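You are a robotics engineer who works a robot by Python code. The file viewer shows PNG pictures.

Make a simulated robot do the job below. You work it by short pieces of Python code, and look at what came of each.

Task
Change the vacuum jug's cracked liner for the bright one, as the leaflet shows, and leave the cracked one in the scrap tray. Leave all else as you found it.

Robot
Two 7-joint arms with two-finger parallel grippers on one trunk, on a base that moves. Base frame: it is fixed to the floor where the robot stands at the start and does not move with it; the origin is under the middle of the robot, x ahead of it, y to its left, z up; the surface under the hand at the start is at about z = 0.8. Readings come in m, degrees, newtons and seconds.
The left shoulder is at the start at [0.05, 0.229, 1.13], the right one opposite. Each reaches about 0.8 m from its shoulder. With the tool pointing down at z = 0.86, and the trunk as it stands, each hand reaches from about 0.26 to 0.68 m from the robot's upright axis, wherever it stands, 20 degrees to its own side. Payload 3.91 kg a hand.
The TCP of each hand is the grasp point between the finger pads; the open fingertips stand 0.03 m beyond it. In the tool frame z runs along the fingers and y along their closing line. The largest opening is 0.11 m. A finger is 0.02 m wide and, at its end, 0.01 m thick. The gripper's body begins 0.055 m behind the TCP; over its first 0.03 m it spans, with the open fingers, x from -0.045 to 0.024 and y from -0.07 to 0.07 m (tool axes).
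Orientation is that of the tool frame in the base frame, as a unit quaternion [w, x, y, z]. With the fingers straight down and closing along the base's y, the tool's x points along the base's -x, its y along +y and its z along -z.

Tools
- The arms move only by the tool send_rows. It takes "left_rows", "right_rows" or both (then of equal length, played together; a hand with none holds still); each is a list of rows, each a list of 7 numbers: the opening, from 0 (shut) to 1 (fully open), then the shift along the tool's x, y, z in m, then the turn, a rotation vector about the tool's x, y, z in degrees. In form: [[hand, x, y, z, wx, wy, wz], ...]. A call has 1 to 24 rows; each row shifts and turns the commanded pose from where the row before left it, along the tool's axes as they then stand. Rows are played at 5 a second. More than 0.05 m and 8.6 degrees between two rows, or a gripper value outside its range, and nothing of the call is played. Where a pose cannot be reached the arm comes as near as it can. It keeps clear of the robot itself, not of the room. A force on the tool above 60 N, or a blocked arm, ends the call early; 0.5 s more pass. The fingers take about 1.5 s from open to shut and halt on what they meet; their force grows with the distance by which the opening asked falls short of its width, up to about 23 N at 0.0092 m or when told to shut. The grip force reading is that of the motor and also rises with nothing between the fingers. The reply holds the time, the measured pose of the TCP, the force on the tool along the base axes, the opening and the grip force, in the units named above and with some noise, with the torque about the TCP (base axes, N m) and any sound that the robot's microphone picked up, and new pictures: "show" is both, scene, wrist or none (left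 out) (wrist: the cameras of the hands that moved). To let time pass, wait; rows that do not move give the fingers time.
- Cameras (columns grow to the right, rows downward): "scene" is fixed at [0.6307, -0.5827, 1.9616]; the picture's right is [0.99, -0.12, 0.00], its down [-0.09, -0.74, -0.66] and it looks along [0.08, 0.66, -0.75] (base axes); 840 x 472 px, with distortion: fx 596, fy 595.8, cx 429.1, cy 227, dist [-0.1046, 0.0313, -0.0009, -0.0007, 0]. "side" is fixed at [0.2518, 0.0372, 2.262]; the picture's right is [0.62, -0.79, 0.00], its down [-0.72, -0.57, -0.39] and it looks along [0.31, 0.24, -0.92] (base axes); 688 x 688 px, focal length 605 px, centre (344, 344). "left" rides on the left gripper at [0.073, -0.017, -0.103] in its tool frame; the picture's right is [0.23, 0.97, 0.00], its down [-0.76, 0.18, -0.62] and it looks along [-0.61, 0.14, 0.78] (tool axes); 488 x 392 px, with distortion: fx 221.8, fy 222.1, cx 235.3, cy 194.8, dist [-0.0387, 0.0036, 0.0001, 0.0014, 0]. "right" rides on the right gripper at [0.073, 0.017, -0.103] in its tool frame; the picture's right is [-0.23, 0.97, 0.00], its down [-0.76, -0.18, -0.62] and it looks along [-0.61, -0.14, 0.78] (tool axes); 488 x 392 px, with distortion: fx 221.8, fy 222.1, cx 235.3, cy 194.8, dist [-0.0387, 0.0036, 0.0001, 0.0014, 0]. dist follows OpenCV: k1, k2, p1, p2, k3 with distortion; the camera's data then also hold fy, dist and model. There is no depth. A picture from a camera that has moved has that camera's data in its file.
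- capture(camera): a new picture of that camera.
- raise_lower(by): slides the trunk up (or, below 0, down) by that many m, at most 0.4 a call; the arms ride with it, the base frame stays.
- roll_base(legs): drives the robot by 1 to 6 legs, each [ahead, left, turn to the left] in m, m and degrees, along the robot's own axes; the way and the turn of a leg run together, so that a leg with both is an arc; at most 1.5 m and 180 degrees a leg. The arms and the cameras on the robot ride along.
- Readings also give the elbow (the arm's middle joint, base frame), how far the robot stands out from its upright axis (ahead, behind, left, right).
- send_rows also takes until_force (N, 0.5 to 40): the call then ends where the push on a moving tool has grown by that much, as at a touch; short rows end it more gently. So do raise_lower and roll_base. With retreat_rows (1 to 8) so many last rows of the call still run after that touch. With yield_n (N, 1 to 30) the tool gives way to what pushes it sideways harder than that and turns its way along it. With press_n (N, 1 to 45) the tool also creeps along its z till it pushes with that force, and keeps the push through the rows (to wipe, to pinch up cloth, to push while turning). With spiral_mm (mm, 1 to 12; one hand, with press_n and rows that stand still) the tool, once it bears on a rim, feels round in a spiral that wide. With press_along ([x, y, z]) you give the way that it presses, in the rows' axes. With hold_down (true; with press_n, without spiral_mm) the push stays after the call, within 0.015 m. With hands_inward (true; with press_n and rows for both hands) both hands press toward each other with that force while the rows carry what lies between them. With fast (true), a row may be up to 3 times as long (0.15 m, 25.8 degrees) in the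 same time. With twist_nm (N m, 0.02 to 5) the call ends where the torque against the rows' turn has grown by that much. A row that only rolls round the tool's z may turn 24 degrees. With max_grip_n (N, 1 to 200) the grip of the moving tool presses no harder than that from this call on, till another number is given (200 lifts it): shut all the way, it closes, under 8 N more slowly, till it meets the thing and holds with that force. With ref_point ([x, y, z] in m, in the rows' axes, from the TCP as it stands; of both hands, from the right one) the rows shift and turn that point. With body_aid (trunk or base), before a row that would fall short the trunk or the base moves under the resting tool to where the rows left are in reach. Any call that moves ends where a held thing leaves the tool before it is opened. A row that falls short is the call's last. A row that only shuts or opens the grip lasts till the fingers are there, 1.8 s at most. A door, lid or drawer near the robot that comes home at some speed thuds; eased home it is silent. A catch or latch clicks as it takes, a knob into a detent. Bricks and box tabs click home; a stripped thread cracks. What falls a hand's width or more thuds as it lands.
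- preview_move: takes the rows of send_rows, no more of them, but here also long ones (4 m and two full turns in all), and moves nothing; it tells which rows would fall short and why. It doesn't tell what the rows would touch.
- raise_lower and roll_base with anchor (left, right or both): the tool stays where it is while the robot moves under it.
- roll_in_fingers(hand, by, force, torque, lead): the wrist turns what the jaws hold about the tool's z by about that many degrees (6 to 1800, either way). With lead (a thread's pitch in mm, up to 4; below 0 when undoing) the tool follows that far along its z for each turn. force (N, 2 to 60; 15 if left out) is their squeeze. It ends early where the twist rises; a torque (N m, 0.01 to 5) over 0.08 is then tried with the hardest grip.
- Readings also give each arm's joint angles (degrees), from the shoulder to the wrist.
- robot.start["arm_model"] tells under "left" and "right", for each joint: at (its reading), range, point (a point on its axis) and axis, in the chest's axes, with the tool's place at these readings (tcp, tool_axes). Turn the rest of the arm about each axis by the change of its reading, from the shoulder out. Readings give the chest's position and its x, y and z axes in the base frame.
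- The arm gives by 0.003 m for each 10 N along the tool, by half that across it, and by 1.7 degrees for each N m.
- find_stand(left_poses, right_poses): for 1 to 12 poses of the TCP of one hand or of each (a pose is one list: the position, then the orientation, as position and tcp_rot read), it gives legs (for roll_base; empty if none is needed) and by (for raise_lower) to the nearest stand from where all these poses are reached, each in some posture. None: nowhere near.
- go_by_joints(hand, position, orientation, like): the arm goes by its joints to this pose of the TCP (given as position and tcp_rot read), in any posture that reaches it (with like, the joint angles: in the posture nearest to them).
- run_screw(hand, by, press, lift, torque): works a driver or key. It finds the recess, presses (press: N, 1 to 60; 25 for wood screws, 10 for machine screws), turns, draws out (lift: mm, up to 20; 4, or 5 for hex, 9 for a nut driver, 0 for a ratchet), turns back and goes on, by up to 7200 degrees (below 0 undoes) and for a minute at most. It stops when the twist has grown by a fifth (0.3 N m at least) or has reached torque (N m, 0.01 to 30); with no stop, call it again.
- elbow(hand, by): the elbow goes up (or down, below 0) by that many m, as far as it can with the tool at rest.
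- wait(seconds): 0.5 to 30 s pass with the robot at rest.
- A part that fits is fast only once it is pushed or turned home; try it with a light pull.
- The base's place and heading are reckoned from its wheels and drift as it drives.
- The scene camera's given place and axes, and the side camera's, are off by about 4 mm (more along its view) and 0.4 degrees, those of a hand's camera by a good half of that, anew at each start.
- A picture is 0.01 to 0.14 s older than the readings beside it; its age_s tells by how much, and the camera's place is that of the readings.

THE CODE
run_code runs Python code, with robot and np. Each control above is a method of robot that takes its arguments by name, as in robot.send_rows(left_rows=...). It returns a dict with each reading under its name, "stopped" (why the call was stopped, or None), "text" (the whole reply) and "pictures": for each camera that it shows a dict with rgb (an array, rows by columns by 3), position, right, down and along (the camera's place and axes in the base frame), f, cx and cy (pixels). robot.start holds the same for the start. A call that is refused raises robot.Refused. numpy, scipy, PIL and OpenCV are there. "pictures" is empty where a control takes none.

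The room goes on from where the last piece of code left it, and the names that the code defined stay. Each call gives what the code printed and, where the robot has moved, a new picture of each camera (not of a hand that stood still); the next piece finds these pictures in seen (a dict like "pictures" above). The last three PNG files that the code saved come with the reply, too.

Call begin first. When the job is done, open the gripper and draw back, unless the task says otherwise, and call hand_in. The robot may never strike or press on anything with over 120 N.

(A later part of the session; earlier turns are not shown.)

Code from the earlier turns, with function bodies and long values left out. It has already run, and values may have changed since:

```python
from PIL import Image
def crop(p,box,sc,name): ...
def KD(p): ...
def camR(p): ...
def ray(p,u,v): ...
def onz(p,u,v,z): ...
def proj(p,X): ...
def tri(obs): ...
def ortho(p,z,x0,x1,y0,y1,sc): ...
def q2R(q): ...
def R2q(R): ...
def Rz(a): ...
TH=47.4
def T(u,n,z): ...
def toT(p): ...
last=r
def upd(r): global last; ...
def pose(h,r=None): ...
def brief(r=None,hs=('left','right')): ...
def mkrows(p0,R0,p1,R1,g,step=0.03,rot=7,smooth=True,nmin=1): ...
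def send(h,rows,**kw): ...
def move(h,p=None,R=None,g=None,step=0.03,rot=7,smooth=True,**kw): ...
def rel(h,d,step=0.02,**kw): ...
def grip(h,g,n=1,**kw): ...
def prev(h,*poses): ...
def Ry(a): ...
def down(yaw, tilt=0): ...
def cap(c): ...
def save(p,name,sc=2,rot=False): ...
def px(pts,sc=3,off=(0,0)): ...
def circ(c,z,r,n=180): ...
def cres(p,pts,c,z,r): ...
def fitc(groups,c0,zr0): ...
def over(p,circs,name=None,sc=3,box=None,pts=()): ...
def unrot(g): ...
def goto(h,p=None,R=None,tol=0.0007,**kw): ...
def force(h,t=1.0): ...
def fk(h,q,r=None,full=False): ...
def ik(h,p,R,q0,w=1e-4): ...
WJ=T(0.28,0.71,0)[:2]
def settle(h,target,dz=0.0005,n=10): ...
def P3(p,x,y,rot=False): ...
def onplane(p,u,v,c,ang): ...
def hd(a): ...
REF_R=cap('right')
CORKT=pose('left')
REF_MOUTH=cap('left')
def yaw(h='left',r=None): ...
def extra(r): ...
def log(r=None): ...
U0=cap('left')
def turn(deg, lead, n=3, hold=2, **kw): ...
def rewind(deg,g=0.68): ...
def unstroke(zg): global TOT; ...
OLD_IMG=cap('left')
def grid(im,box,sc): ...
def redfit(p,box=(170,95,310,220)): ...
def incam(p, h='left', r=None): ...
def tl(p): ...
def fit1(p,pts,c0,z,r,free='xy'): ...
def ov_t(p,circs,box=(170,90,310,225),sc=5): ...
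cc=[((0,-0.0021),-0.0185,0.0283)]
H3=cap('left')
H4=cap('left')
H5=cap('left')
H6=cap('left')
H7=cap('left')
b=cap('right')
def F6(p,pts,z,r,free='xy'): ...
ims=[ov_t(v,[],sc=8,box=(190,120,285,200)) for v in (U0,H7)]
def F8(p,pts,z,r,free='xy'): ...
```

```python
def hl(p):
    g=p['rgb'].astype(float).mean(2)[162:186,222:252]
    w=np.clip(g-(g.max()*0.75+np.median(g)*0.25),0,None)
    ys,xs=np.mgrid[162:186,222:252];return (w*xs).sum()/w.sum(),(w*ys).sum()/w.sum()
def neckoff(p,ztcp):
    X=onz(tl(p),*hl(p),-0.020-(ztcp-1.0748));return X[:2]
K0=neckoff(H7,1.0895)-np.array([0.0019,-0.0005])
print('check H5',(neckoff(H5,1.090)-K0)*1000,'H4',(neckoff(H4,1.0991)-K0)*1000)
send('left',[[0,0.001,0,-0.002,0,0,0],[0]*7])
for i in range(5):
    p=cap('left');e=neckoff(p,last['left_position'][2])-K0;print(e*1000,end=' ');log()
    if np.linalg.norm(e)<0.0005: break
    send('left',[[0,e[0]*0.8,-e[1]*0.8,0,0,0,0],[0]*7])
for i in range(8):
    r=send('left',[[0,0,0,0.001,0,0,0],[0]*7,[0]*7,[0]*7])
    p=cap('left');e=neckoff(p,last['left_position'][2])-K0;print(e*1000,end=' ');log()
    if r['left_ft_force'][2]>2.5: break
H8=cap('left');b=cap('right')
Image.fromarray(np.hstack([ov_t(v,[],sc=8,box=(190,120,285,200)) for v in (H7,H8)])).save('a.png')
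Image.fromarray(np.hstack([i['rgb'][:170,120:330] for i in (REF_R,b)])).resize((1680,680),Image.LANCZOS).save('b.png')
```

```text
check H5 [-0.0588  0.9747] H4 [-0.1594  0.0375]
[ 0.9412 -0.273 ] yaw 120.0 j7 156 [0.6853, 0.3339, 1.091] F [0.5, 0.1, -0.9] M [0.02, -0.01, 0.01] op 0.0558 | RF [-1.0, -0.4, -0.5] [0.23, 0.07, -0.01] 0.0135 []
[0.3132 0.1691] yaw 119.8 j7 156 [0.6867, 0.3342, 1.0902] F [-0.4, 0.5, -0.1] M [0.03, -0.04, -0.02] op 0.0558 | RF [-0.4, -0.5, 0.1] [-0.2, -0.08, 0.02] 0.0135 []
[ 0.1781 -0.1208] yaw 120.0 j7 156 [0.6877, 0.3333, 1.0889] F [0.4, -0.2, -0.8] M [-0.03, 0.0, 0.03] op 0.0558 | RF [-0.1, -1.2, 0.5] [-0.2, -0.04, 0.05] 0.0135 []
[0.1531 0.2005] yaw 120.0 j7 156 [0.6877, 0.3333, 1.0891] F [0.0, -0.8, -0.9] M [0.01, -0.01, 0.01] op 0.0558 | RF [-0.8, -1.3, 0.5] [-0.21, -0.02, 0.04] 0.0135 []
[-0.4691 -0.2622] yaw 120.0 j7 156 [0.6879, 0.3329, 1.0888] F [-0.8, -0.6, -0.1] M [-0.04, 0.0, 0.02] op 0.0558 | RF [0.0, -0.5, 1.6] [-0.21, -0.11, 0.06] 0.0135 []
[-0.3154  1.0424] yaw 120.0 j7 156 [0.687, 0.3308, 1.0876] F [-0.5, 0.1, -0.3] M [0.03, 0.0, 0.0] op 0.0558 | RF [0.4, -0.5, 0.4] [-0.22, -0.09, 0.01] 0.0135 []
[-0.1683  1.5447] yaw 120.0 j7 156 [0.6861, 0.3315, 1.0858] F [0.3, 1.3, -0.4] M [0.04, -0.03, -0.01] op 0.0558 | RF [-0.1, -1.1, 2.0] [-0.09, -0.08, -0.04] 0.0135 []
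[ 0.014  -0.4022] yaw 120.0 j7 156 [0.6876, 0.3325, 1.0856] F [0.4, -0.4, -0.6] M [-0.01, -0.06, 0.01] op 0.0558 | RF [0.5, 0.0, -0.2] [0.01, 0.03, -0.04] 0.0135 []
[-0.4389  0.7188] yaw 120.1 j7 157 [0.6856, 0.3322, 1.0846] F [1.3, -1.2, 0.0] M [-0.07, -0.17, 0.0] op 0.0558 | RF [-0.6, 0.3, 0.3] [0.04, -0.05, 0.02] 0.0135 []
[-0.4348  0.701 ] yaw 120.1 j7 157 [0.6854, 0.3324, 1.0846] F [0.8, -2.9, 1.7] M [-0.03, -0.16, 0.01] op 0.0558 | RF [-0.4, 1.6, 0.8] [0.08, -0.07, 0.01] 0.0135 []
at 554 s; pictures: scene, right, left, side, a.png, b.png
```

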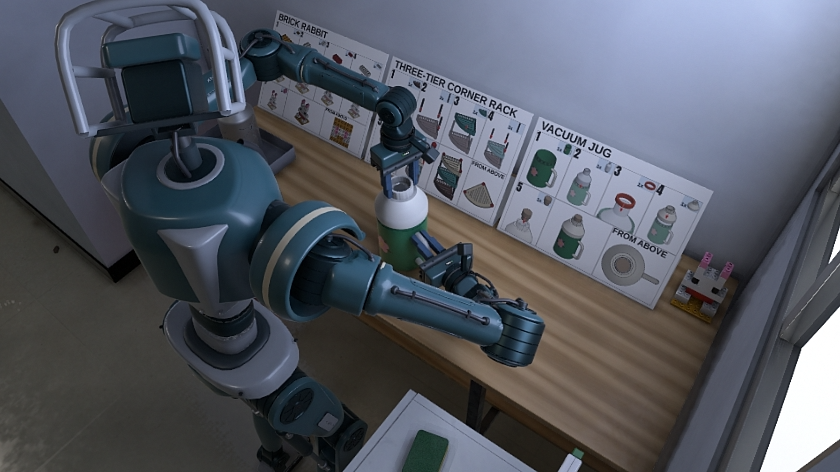

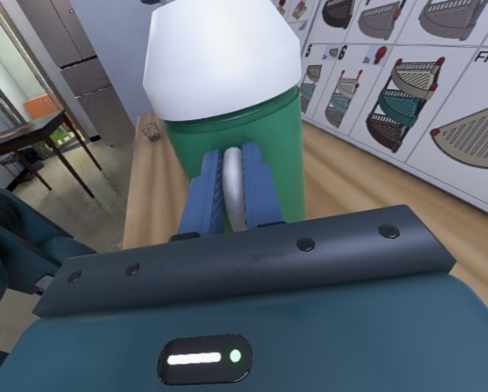

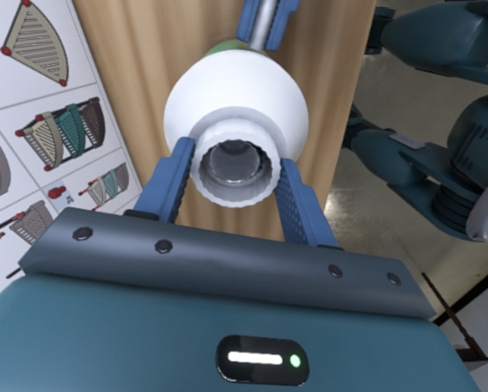

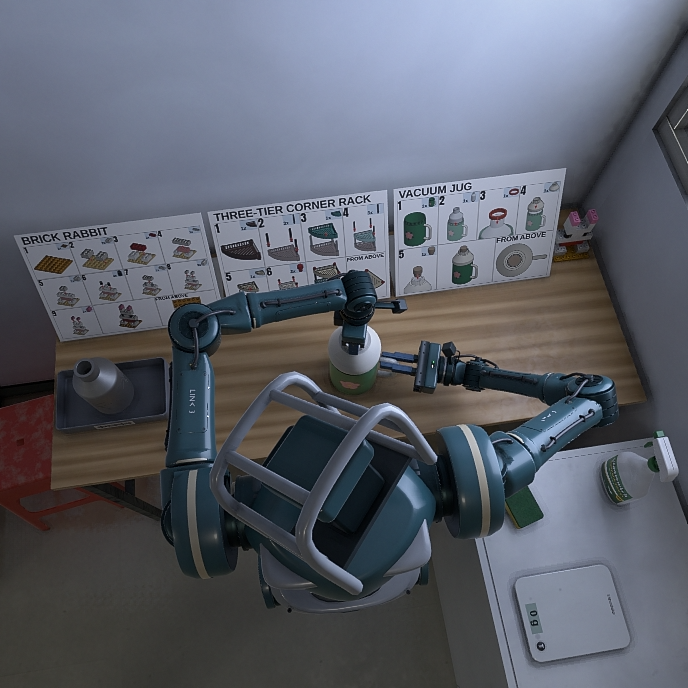

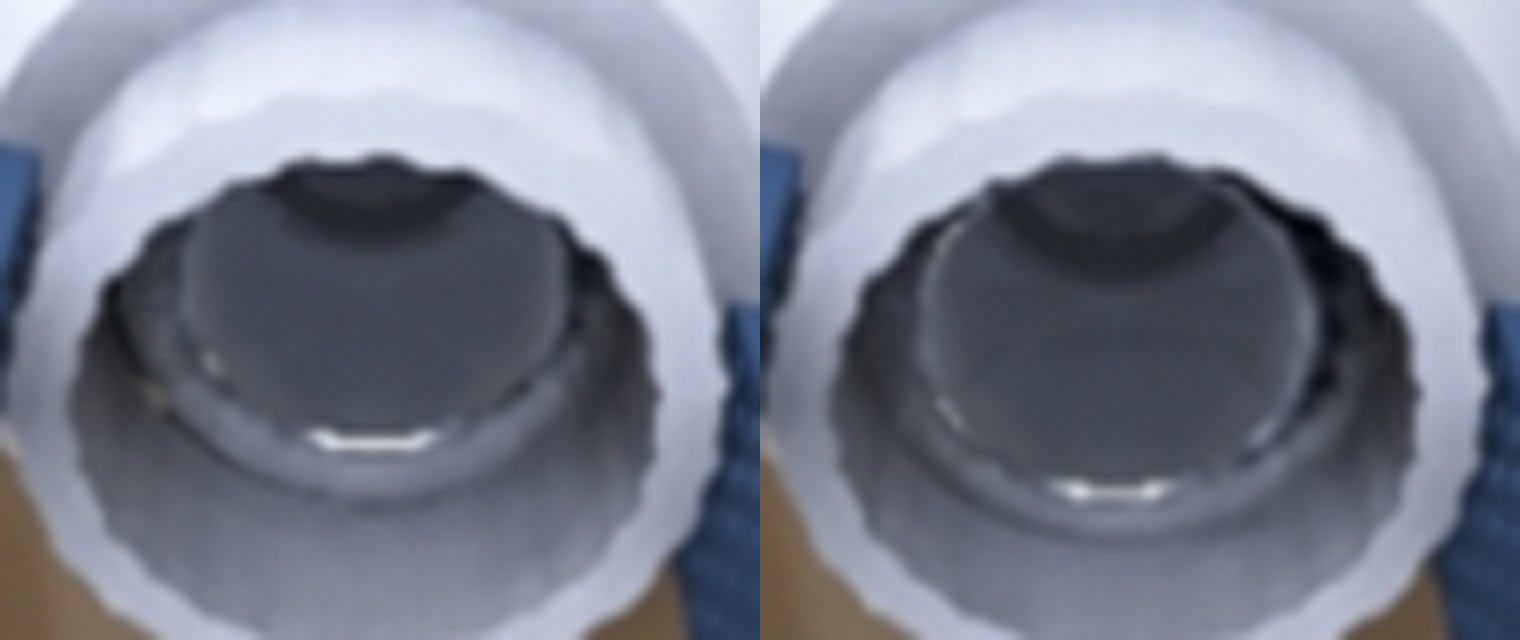

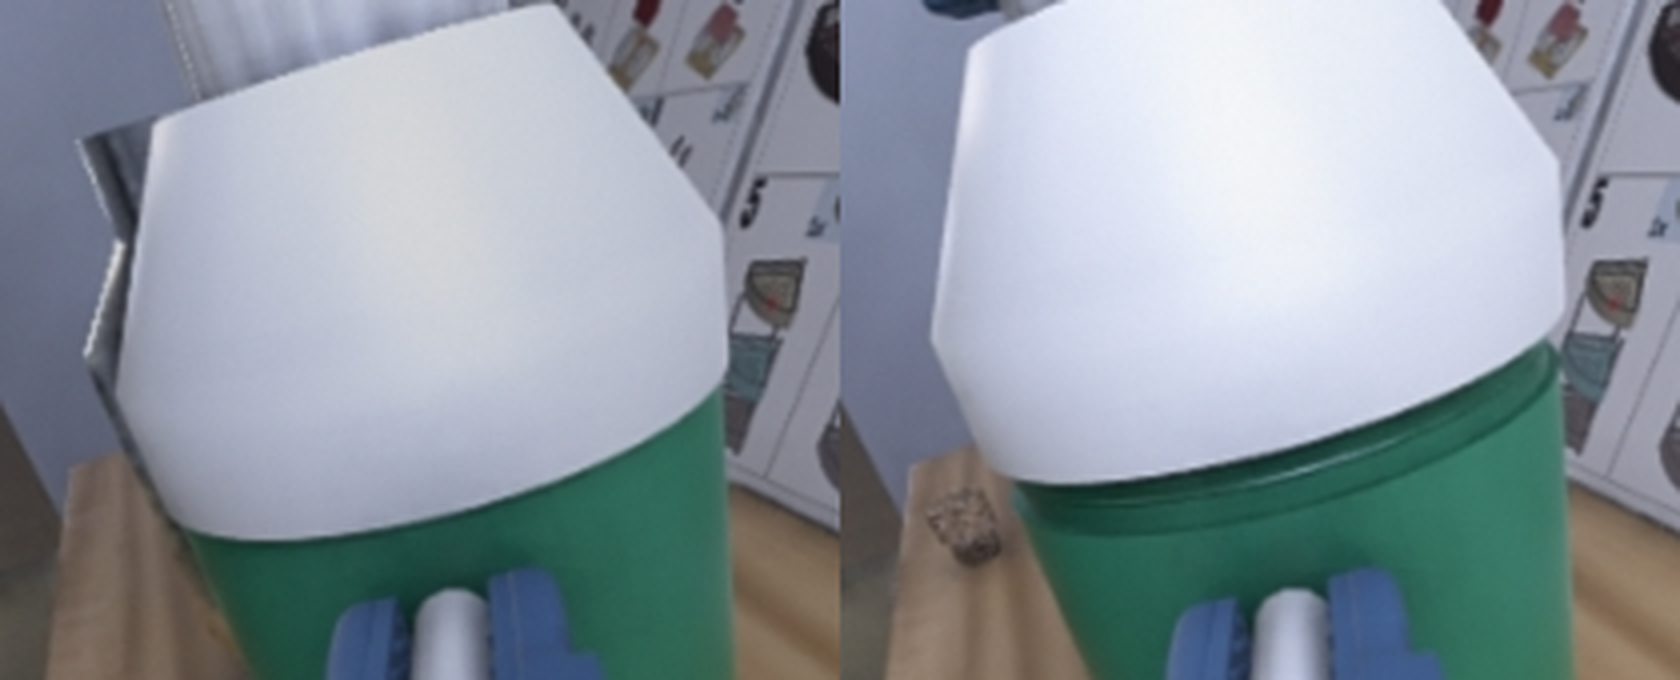

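```python
def cw_step(deg,ftar=3.0,**kw):
    f=np.array(last['left_ft_force']);P,R=pose('left')
    dz=0.004*deg/360+np.clip((ftar-f[2])*0.00012,-0.0006,0.0005)
    lat=np.array([f[0],f[1],0])*0.00008
    if np.linalg.norm(f[:2])<1.5: lat*=0
    l=R.T@lat;n=max(2,int(np.ceil(deg/8)))
    rows=[[0,l[0],l[1],dz/n,0,0,deg/n]]+[[0,0,0,dz/n,0,0,deg/n]]*(n-1)+[[0]*7]*3
    return send('left',rows,**kw)
IN=0
def cw_stroke(lim=0.2,step=30):
    global IN
    while last['left_joint angles'][6]>-165+step:
        y0=yaw();r=cw_step(step,twist_nm=0.25);IN+=(y0-yaw()+180)%360-180;print(round(IN),end=' ');log()
        if r['stopped'] or abs(r['left_wrist_torque'][2])>lim or abs(r['left_ft_force'][2])>12: break
    b=cap('right')
    Image.fromarray(np.hstack([i['rgb'][:170,120:330] for i in (REF_R,b)])).resize((1680,680),Image.LANCZOS).save('b.png')
cw_stroke()
```

```text
30 yaw 90.1 j7 127 [0.6853, 0.3323, 1.0843] F [-2.3, -2.0, 5.2] M [-0.05, -0.01, 0.0] op 0.0558 | RF [0.9, 0.9, -0.6] [0.09, 0.06, 0.01] 0.0135 []
60 yaw 60.2 j7 97 [0.6848, 0.3328, 1.0839] F [-0.8, -3.1, 2.4] M [-0.03, 0.0, 0.03] op 0.0558 | RF [-0.6, 1.2, 0.5] [-0.02, 0.02, -0.01] 0.0135 []
90 yaw 29.9 j7 67 [0.6853, 0.3328, 1.0836] F [-3.1, 0.1, 3.6] M [0.03, 0.0, 0.02] op 0.0558 | RF [0.9, 1.5, -0.8] [0.04, 0.04, -0.11] 0.0135 []
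120 yaw -0.1 j7 37 [0.6859, 0.3326, 1.0839] F [-3.3, -0.8, 3.9] M [-0.19, -0.04, -0.01] op 0.0558 | RF [1.9, 1.3, 0.2] [0.29, 0.12, -0.09] 0.0135 []
150 yaw -30.0 j7 7 [0.686, 0.3322, 1.0834] F [-0.6, 1.9, 3.0] M [-0.03, 0.01, 0.02] op 0.0558 | RF [1.2, -1.5, 0.0] [0.04, -0.05, -0.03] 0.0135 []
180 yaw -60.0 j7 -22 [0.6862, 0.3326, 1.0817] F [-1.0, 4.2, 6.0] M [-0.04, -0.03, 0.07] op 0.0558 | RF [0.3, -3.0, 0.4] [0.11, -0.07, -0.07] 0.0135 []
210 yaw -89.8 j7 -52 [0.6862, 0.333, 1.0814] F [1.6, 1.0, 4.0] M [-0.01, 0.06, 0.03] op 0.0558 | RF [-0.8, -1.2, 0.5] [-0.02, -0.09, 0.07] 0.0135 []
240 yaw -120.0 j7 -82 [0.6868, 0.3333, 1.0822] F [1.5, 1.0, 2.7] M [-0.01, -0.06, 0.03] op 0.0558 | RF [0.9, -0.8, 0.1] [0.03, -0.09, 0.02] 0.0135 []
270 yaw -149.9 j7 -112 [0.6872, 0.3331, 1.0819] F [2.6, 0.4, 3.8] M [0.05, 0.04, 0.08] op 0.0558 | RF [-0.1, -0.9, -0.3] [-0.04, -0.04, 0.07] 0.0135 []
300 yaw -179.9 j7 -142 [0.6862, 0.332, 1.0813] F [3.1, -0.2, 4.7] M [0.0, 0.05, 0.03] op 0.0558 | RF [-1.3, -0.8, 0.3] [-0.01, -0.06, 0.08] 0.0135 []
at 569 s; pictures: scene, right, left, side, b.png
```

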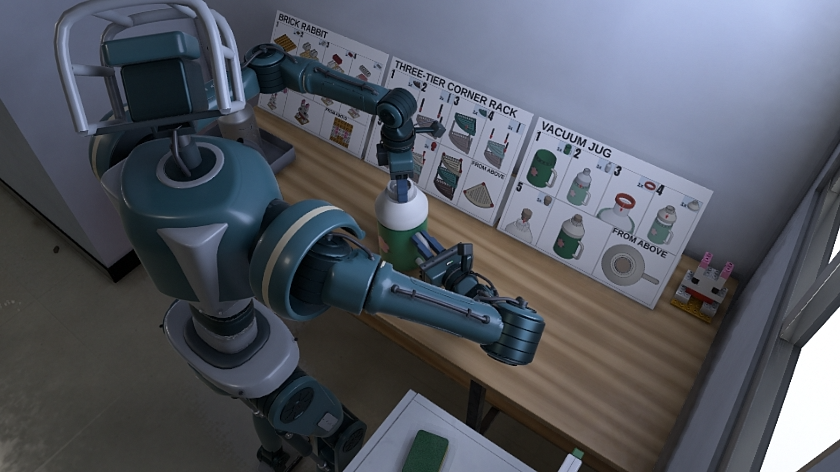

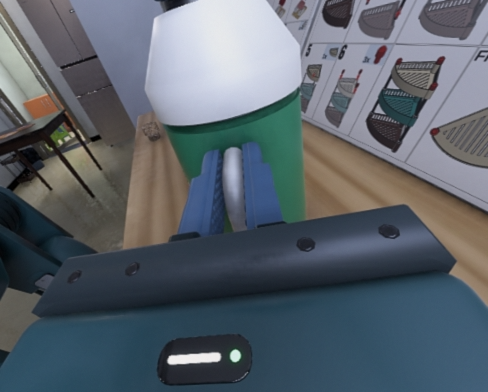

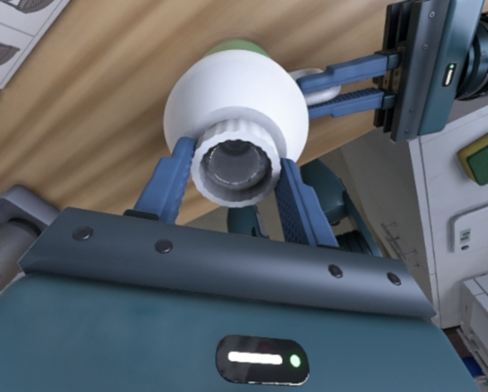

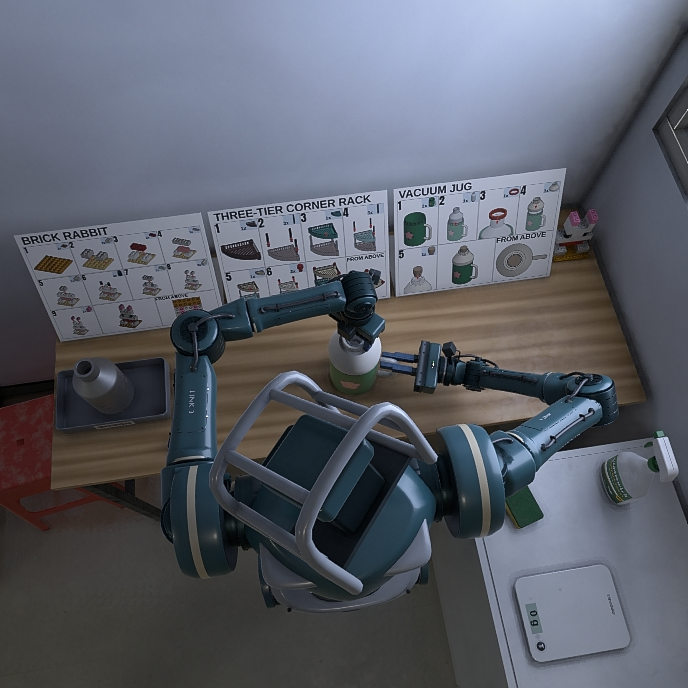

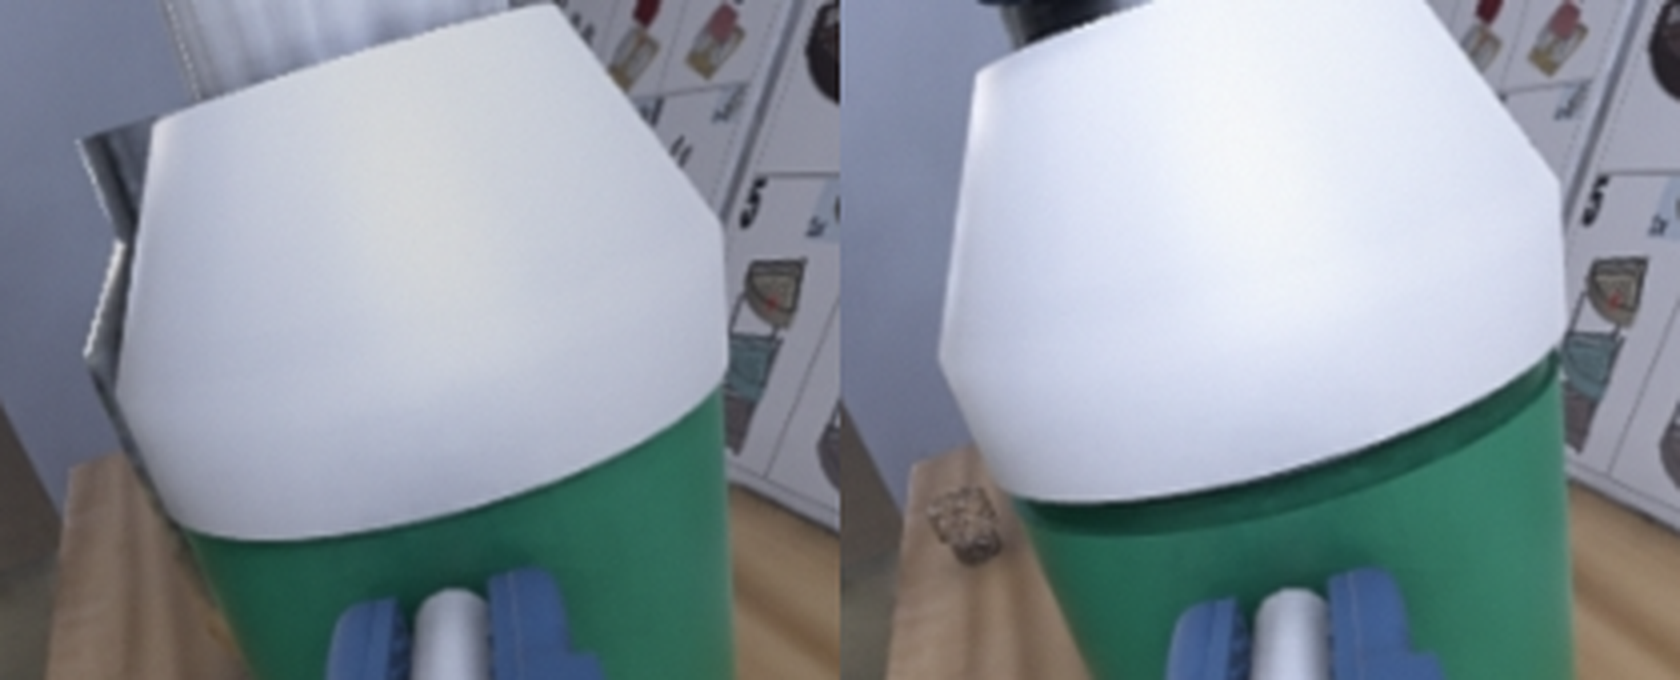

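```python
def regrip_cw(zg,y=120):
    grip('left',0.56);grip('left',0.68)
    d=(y-yaw())%360;n=int(np.ceil(d/20));send('left',[[0.68,0,0,0,0,0,-d/n]]*n)
    goto('left',np.r_[WJ+np.array([0.0002,-0.0001]),zg],down(y));log()
    grip('left',0.56);grip('left',0,3);log()
regrip_cw(1.0805)
cw_stroke()
```

```text
yaw 119.8 j7 157 [0.6873, 0.3327, 1.0802] F [0.5, 0.3, -0.3] M [0.0, -0.01, -0.03] op 0.0749 | RF [-0.1, -0.4, 0.1] [-0.08, 0.0, 0.0] 0.0135 []
yaw 119.8 j7 157 [0.6864, 0.3324, 1.0801] F [-1.6, 0.0, 0.9] M [-0.08, -0.03, 0.0] op 0.0558 | RF [-0.1, -0.4, 0.2] [0.12, 0.06, -0.08] 0.0135 []
330 yaw 89.8 j7 127 [0.686, 0.3325, 1.0797] F [-0.4, -0.8, 0.4] M [0.02, 0.06, 0.0] op 0.0558 | RF [0.1, -0.3, 0.5] [-0.03, -0.03, -0.06] 0.0135 []
360 yaw 59.8 j7 97 [0.6876, 0.3329, 1.0799] F [-1.9, -1.9, 0.1] M [0.04, -0.04, 0.03] op 0.0558 | RF [1.1, 2.0, 0.5] [-0.08, 0.06, -0.23] 0.0135 []
390 yaw 30.0 j7 67 [0.6871, 0.3325, 1.0795] F [-0.2, -0.5, 0.2] M [-0.04, -0.04, -0.02] op 0.0558 | RF [1.5, -0.1, -0.2] [0.14, 0.07, -0.13] 0.0135 []
420 yaw -0.1 j7 37 [0.6859, 0.3328, 1.0789] F [-0.5, -0.9, 3.9] M [0.14, 0.06, 0.05] op 0.0558 | RF [1.0, 2.4, 0.2] [-0.26, -0.08, -0.07] 0.0135 []
450 yaw -30.1 j7 7 [0.6858, 0.3328, 1.0786] F [-0.4, -1.0, 2.7] M [0.14, 0.05, 0.04] op 0.0558 | RF [0.0, 0.7, 0.4] [-0.26, -0.07, -0.12] 0.0135 []
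480 yaw -60.0 j7 -22 [0.6871, 0.3322, 1.0779] F [0.4, 0.7, 2.8] M [0.01, -0.01, 0.03] op 0.0558 | RF [0.9, -0.6, 0.5] [-0.02, 0.01, -0.12] 0.0135 []
510 yaw -90.3 j7 -53 [0.6866, 0.3326, 1.0777] F [2.4, -1.7, 3.2] M [-0.01, 0.02, 0.06] op 0.0558 | RF [0.3, 2.1, 0.9] [-0.07, -0.03, -0.08] 0.0135 []
540 yaw -120.1 j7 -83 [0.6874, 0.3328, 1.0778] F [0.8, 0.7, 3.7] M [-0.06, 0.01, 0.04] op 0.0558 | RF [0.0, 0.5, 0.4] [0.08, -0.01, -0.07] 0.0135 []
570 yaw -150.2 j7 -113 [0.6875, 0.3331, 1.0774] F [-0.1, -1.9, 5.1] M [0.0, 0.03, 0.02] op 0.0558 | RF [0.9, 0.2, -0.2] [0.02, 0.06, -0.13] 0.0135 []
600 yaw -180.0 j7 -143 [0.6879, 0.3332, 1.0766] F [0.0, 0.5, 2.5] M [0.03, 0.03, 0.08] op 0.0558 | RF [0.9, 0.9, 0.9] [-0.14, 0.0, -0.09] 0.0135 []
at 594 s; pictures: scene, right, left, side, b.png
```

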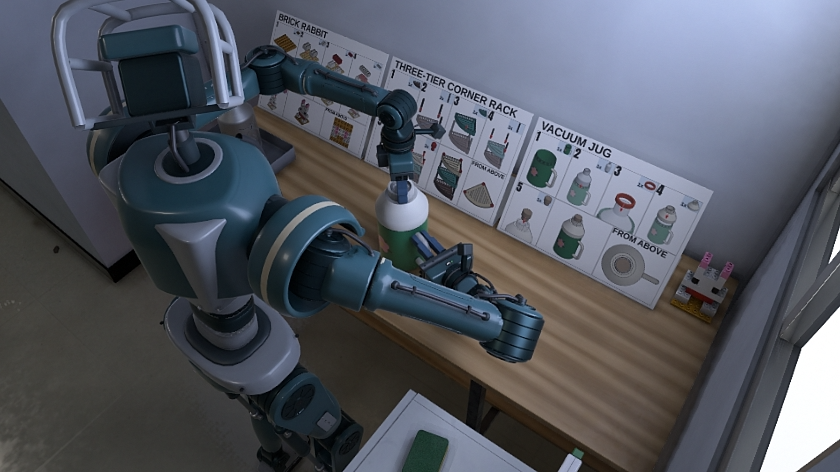

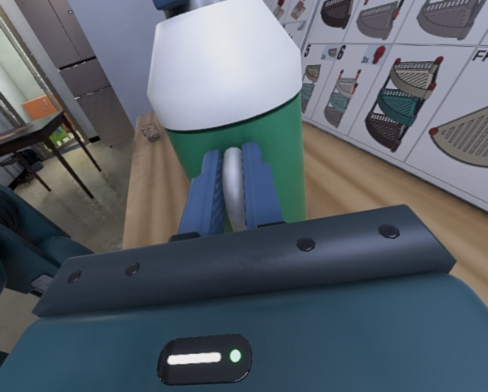

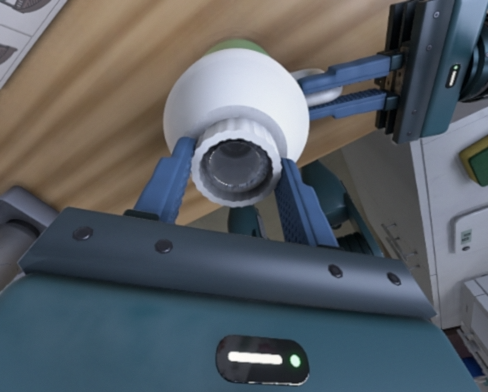

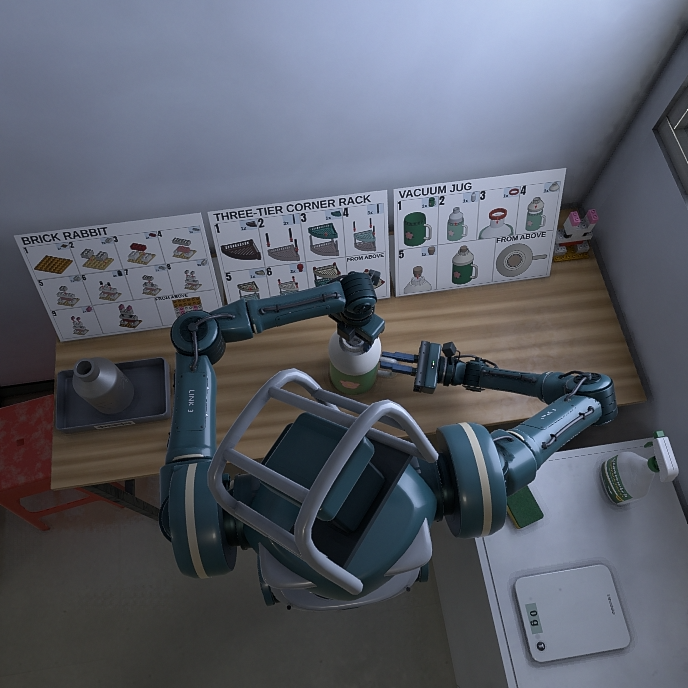

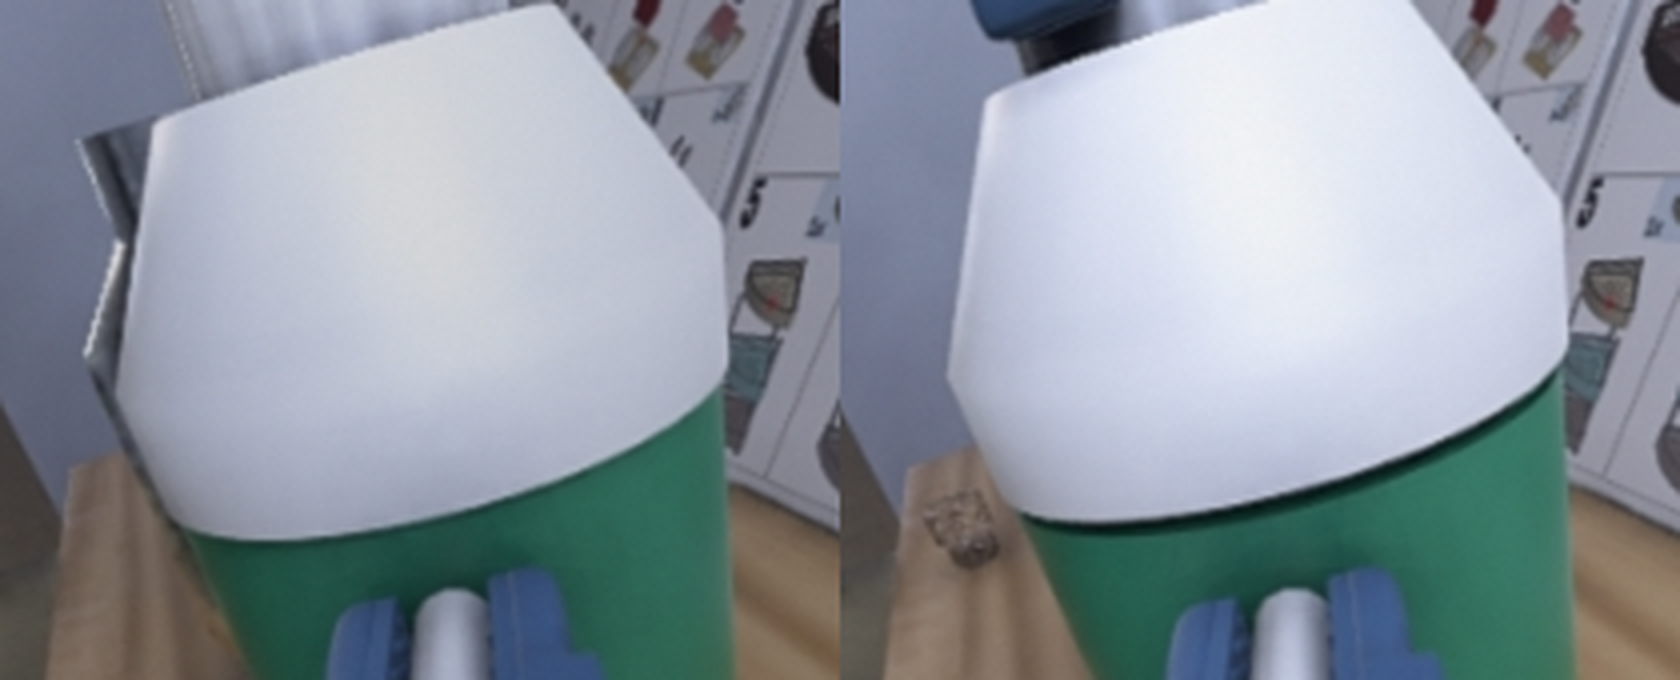

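```python
regrip_cw(1.077)
while IN<805:
    y0=yaw();r=cw_step(30,ftar=2,twist_nm=0.2);IN+=(y0-yaw()+180)%360-180;print(round(IN),end=' ');log()
    if r['stopped'] or r['left_wrist_torque'][2]>0.12: break
while last['left_joint angles'][6]>-164:
    st=8 if last['left_wrist_torque'][2]<0.1 else 3
    y0=yaw();r=cw_step(st,ftar=2);IN+=(y0-yaw()+180)%360-180;print(round(IN),end=' ');log()
    if r['stopped'] or r['left_wrist_torque'][2]>0.31: break
print(force('left'))
b=cap('right')
Image.fromarray(np.hstack([i['rgb'][:170,120:330] for i in (REF_R,b)])).resize((1680,680),Image.LANCZOS).save('b.png')
```

```text
yaw 120.0 j7 157 [0.6865, 0.3348, 1.0757] F [0.3, 0.9, -1.9] M [0.01, 0.02, 0.01] op 0.0747 | RF [0.6, -0.5, 0.4] [0.0, 0.07, -0.06] 0.0135 []
yaw 120.0 j7 157 [0.6863, 0.3347, 1.0756] F [0.0, -0.2, -0.3] M [0.01, 0.01, 0.0] op 0.0554 | RF [0.3, 0.5, 0.4] [0.0, 0.06, -0.03] 0.0135 []
630 yaw 89.7 j7 127 [0.6865, 0.3344, 1.0753] F [0.3, 2.1, 2.8] M [0.2, 0.04, 0.05] op 0.0554 | RF [-0.1, -0.2, 0.8] [-0.2, -0.06, 0.0] 0.0135 []
660 yaw 59.6 j7 97 [0.6868, 0.3324, 1.0749] F [0.8, 1.1, 2.8] M [-0.11, -0.04, -0.05] op 0.0554 | RF [1.2, -1.5, 0.1] [0.24, 0.13, 0.01] 0.0135 []
690 yaw 29.7 j7 67 [0.6866, 0.3322, 1.0746] F [2.0, -0.5, 2.5] M [-0.08, -0.04, 0.01] op 0.0554 | RF [-0.5, 0.2, 0.0] [0.06, 0.04, 0.12] 0.0135 []
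720 yaw -0.1 j7 37 [0.6861, 0.3315, 1.0742] F [2.2, -2.0, -0.5] M [0.02, 0.03, 0.03] op 0.0554 | RF [-1.5, 0.6, 1.3] [-0.04, -0.01, 0.1] 0.0135 []
750 yaw -30.1 j7 7 [0.6862, 0.3311, 1.0739] F [0.4, -2.7, 2.6] M [-0.02, -0.02, 0.02] op 0.0553 | RF [0.0, 1.3, -0.3] [0.0, 0.03, -0.01] 0.0135 []
780 yaw -60.3 j7 -23 [0.6871, 0.3334, 1.0737] F [0.2, -3.2, 2.2] M [-0.02, -0.02, 0.02] op 0.0553 | RF [-1.6, 2.4, 0.1] [-0.03, 0.06, 0.0] 0.0135 []
810 yaw -90.3 j7 -53 [0.6872, 0.3332, 1.0733] F [-2.2, -2.5, 2.6] M [0.17, 0.05, 0.04] op 0.0553 | RF [0.8, 2.5, -1.2] [-0.21, -0.02, -0.1] 0.0135 []
818 yaw -98.6 j7 -61 [0.6872, 0.3336, 1.0733] F [-1.9, -3.9, 3.1] M [-0.02, 0.03, 0.02] op 0.0553 | RF [0.1, 2.2, -0.2] [-0.01, 0.11, -0.1] 0.0135 []
826 yaw -106.4 j7 -69 [0.6866, 0.3336, 1.0743] F [-2.8, -2.6, 2.8] M [0.08, 0.03, 0.05] op 0.0553 | RF [-0.1, 1.8, -0.5] [-0.17, 0.0, -0.11] 0.0135 []
834 yaw -114.2 j7 -77 [0.6875, 0.3336, 1.0738] F [-0.5, -3.6, 0.4] M [-0.01, -0.01, 0.03] op 0.0553 | RF [-0.8, 1.9, -0.5] [-0.09, 0.02, -0.11] 0.0135 []
842 yaw -122.3 j7 -85 [0.6875, 0.3331, 1.0736] F [-3.9, -0.3, 3.4] M [-0.04, -0.02, 0.03] op 0.0553 | RF [1.7, 0.9, -0.5] [0.09, 0.06, -0.07] 0.0135 []
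850 yaw -129.9 j7 -92 [0.6873, 0.3331, 1.0735] F [-0.3, -0.6, 3.4] M [0.15, 0.0, 0.05] op 0.0553 | RF [-0.7, 1.2, 1.3] [-0.31, -0.08, -0.06] 0.0135 []
858 yaw -138.4 j7 -101 [0.6872, 0.3331, 1.0734] F [0.1, 0.2, 3.8] M [0.0, 0.03, 0.03] op 0.0553 | RF [0.9, 1.5, 0.2] [-0.03, -0.02, -0.05] 0.0135 []
866 yaw -146.0 j7 -109 [0.6872, 0.3332, 1.0733] F [-0.5, -1.1, 3.6] M [0.01, 0.05, 0.04] op 0.0553 | RF [-0.4, 0.2, 0.3] [-0.12, -0.02, -0.04] 0.0135 []
874 yaw -154.0 j7 -117 [0.6858, 0.3336, 1.0731] F [-0.4, -0.3, 2.7] M [-0.12, -0.04, 0.0] op 0.0553 | RF [-0.7, 0.9, -0.3] [0.18, 0.1, -0.13] 0.0135 []
882 yaw -162.1 j7 -124 [0.6857, 0.3334, 1.0731] F [-0.7, 2.7, 3.5] M [-0.02, -0.04, 0.15] op 0.0553 | RF [-0.2, -1.0, -0.3] [0.05, -0.01, -0.11] 0.0135 []
885 yaw -164.7 j7 -127 [0.6857, 0.3332, 1.0731] F [0.2, 2.1, 2.9] M [0.01, 0.01, 0.19] op 0.0553 | RF [-0.6, -0.7, 0.6] [0.02, 0.0, -0.12] 0.0135 []
888 yaw -167.9 j7 -130 [0.6855, 0.3336, 1.0731] F [3.1, 1.1, 0.0] M [0.0, -0.01, 0.22] op 0.0553 | RF [-1.1, 0.0, 0.1] [-0.01, -0.08, -0.03] 0.0135 []
891 yaw -170.7 j7 -133 [0.6859, 0.3336, 1.073] F [0.6, 0.2, -0.5] M [-0.15, 0.0, 0.23] op 0.0553 | RF [-1.0, -1.2, -0.9] [0.27, 0.1, -0.14] 0.0135 []
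893 yaw -173.5 j7 -136 [0.6859, 0.3334, 1.073] F [0.7, 2.7, -0.1] M [0.09, 0.02, 0.26] op 0.0553 | RF [-1.7, -2.0, -0.4] [-0.03, 0.01, -0.16] 0.0135 []
896 yaw -176.6 j7 -139 [0.686, 0.3337, 1.0729] F [1.0, 1.0, 3.0] M [0.06, 0.05, 0.29] op 0.0553 | RF [-1.1, 0.1, 0.6] [-0.24, 0.0, -0.14] 0.0135 []
899 yaw -179.4 j7 -142 [0.686, 0.3337, 1.0728] F [0.7, 0.8, 3.0] M [-0.12, -0.06, 0.28] op 0.0553 | RF [-2.0, -1.5, -0.5] [0.26, 0.17, -0.18] 0.0135 []
901 yaw 178.6 j7 -144 [0.6872, 0.334, 1.073] F [1.5, 0.4, 2.3] M [-0.02, 0.02, 0.98] op 0.0554 | RF [-3.6, -2.7, -0.3] [-0.05, 0.09, -0.53] 0.0135 []
(array([ 2. , -0.1,  2.6]), array([0.02, 0.01, 0.96]))
at 631 s; pictures: scene, right, left, side, b.png
```

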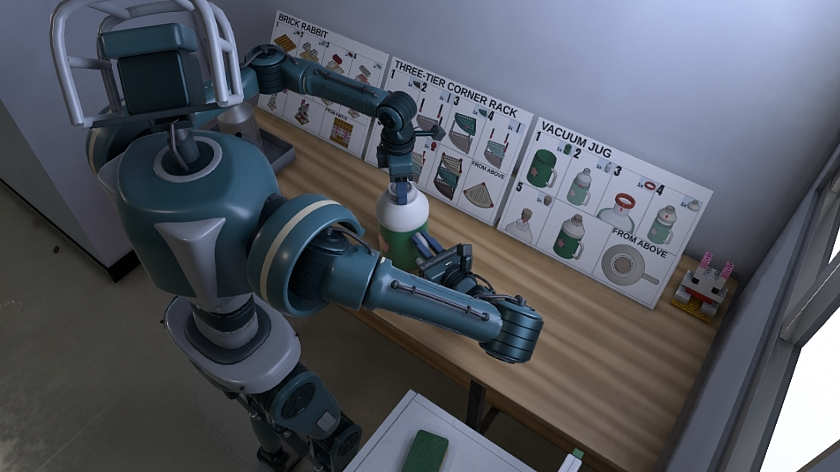

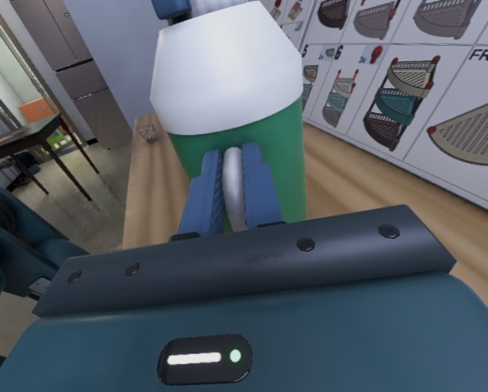

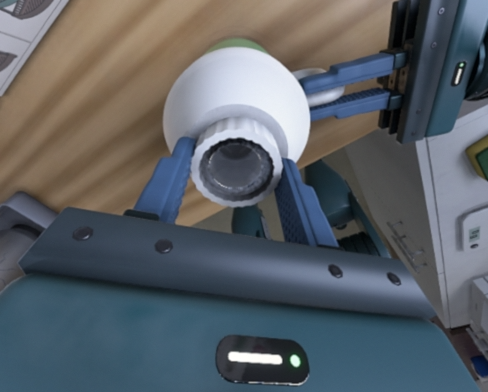

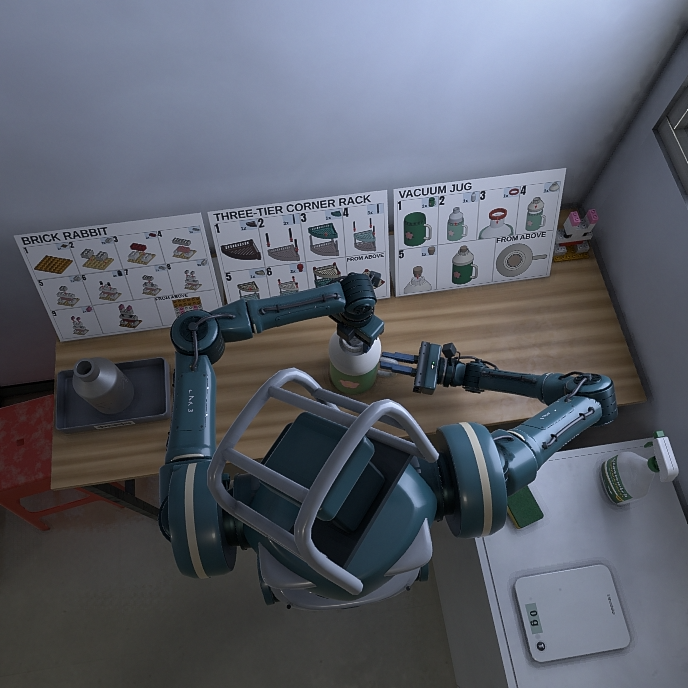

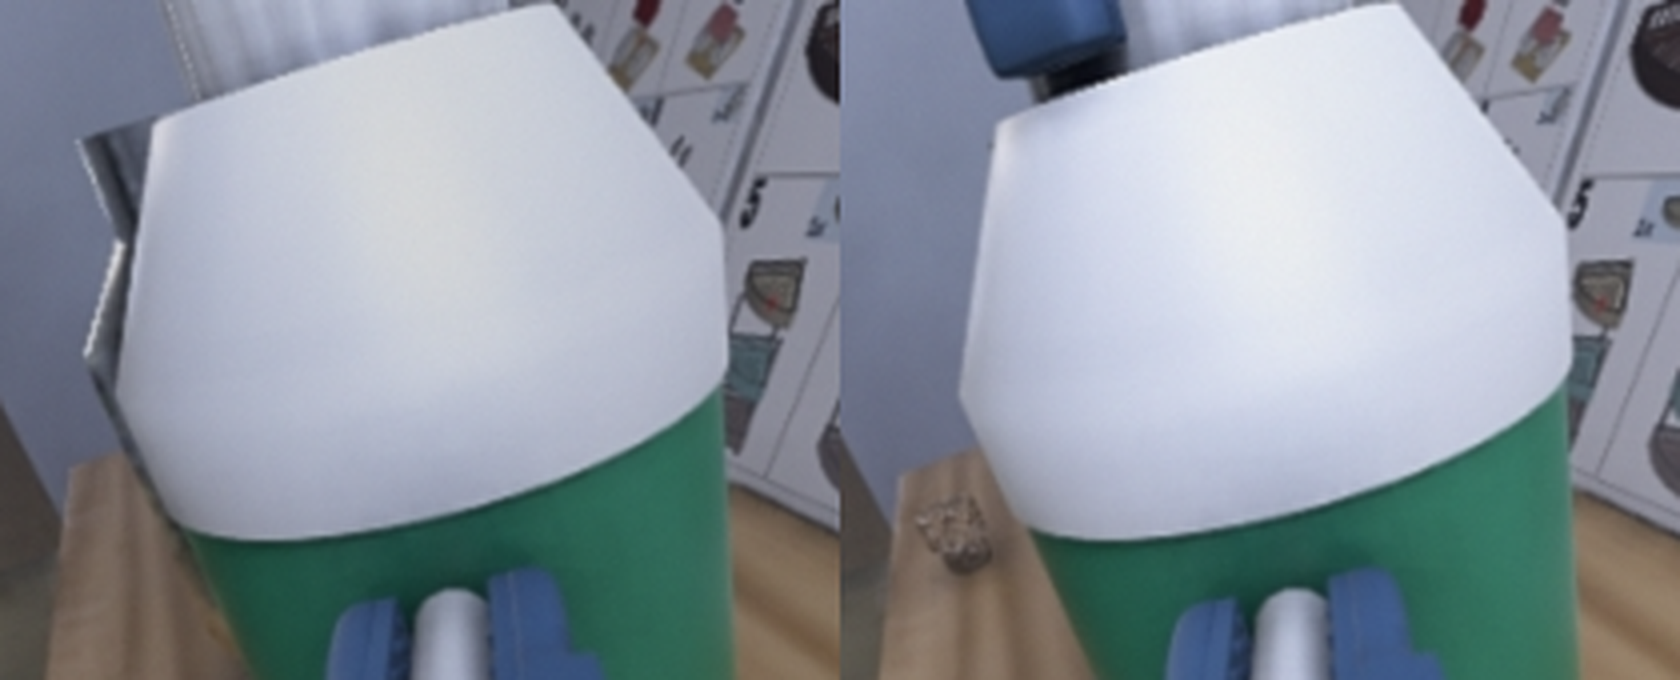

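```python
send('left',[[0,0,0,-0.0003,0,0,-0.9]]+[[0]*7]*3);log()
grip('left',0.56);grip('left',0.72);log()
rel('left',[0,0,0.05],step=0.012)
send('left',[[0.72,0,0,0,0,0,-19]]*12)
goto('left',np.r_[WJ,1.12],down(TH));log();M3=cap('left')
move('left',np.r_[WJ,1.15],down(TH))
CP=CORKT[0][:2]
move('left',T(-0.05,0.65,1.15),down(TH),g=0.62)
move('left',np.r_[CP,1.10],down(TH))
goto('left',np.r_[CP,0.94],down(TH),step=0.02);log();C1=cap('left')
Image.fromarray(np.hstack([over(v,[],sc=4,box=(160,10,320,190)) for v in (REF_MOUTH,M3)]+[over(C1,[(CP,0.8745,0.0193)],sc=4,box=(160,10,320,190))])).save('a.png')
```

```text
yaw 178.7 j7 -144 [0.6872, 0.3338, 1.073] F [1.1, 1.8, 1.3] M [-0.06, -0.03, 0.66] op 0.0554 | RF [-3.0, -1.6, 1.2] [0.06, 0.1, -0.47] 0.0135 []
yaw 177.7 j7 -145 [0.6875, 0.3315, 1.0711] F [-0.6, -0.7, 0.2] M [-0.02, 0.0, 0.01] op 0.0789 | RF [1.5, 0.8, 1.1] [-0.01, 0.11, -0.12] 0.0135 []
yaw 47.4 j7 84 [0.6873, 0.3339, 1.1186] F [0.8, 0.2, -0.6] M [0.0, 0.04, 0.02] op 0.0789 | RF [0.9, -0.1, -0.4] [-0.01, 0.08, -0.07] 0.0135 []
yaw 47.4 j7 53 [0.3017, 0.5371, 0.9392] F [-0.4, 0.5, 0.8] M [-0.01, -0.03, 0.0] op 0.0681 | RF [1.2, 0.4, 0.7] [-0.03, 0.08, -0.05] 0.0135 []
at 650 s; pictures: scene, right, left, side, a.png
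```

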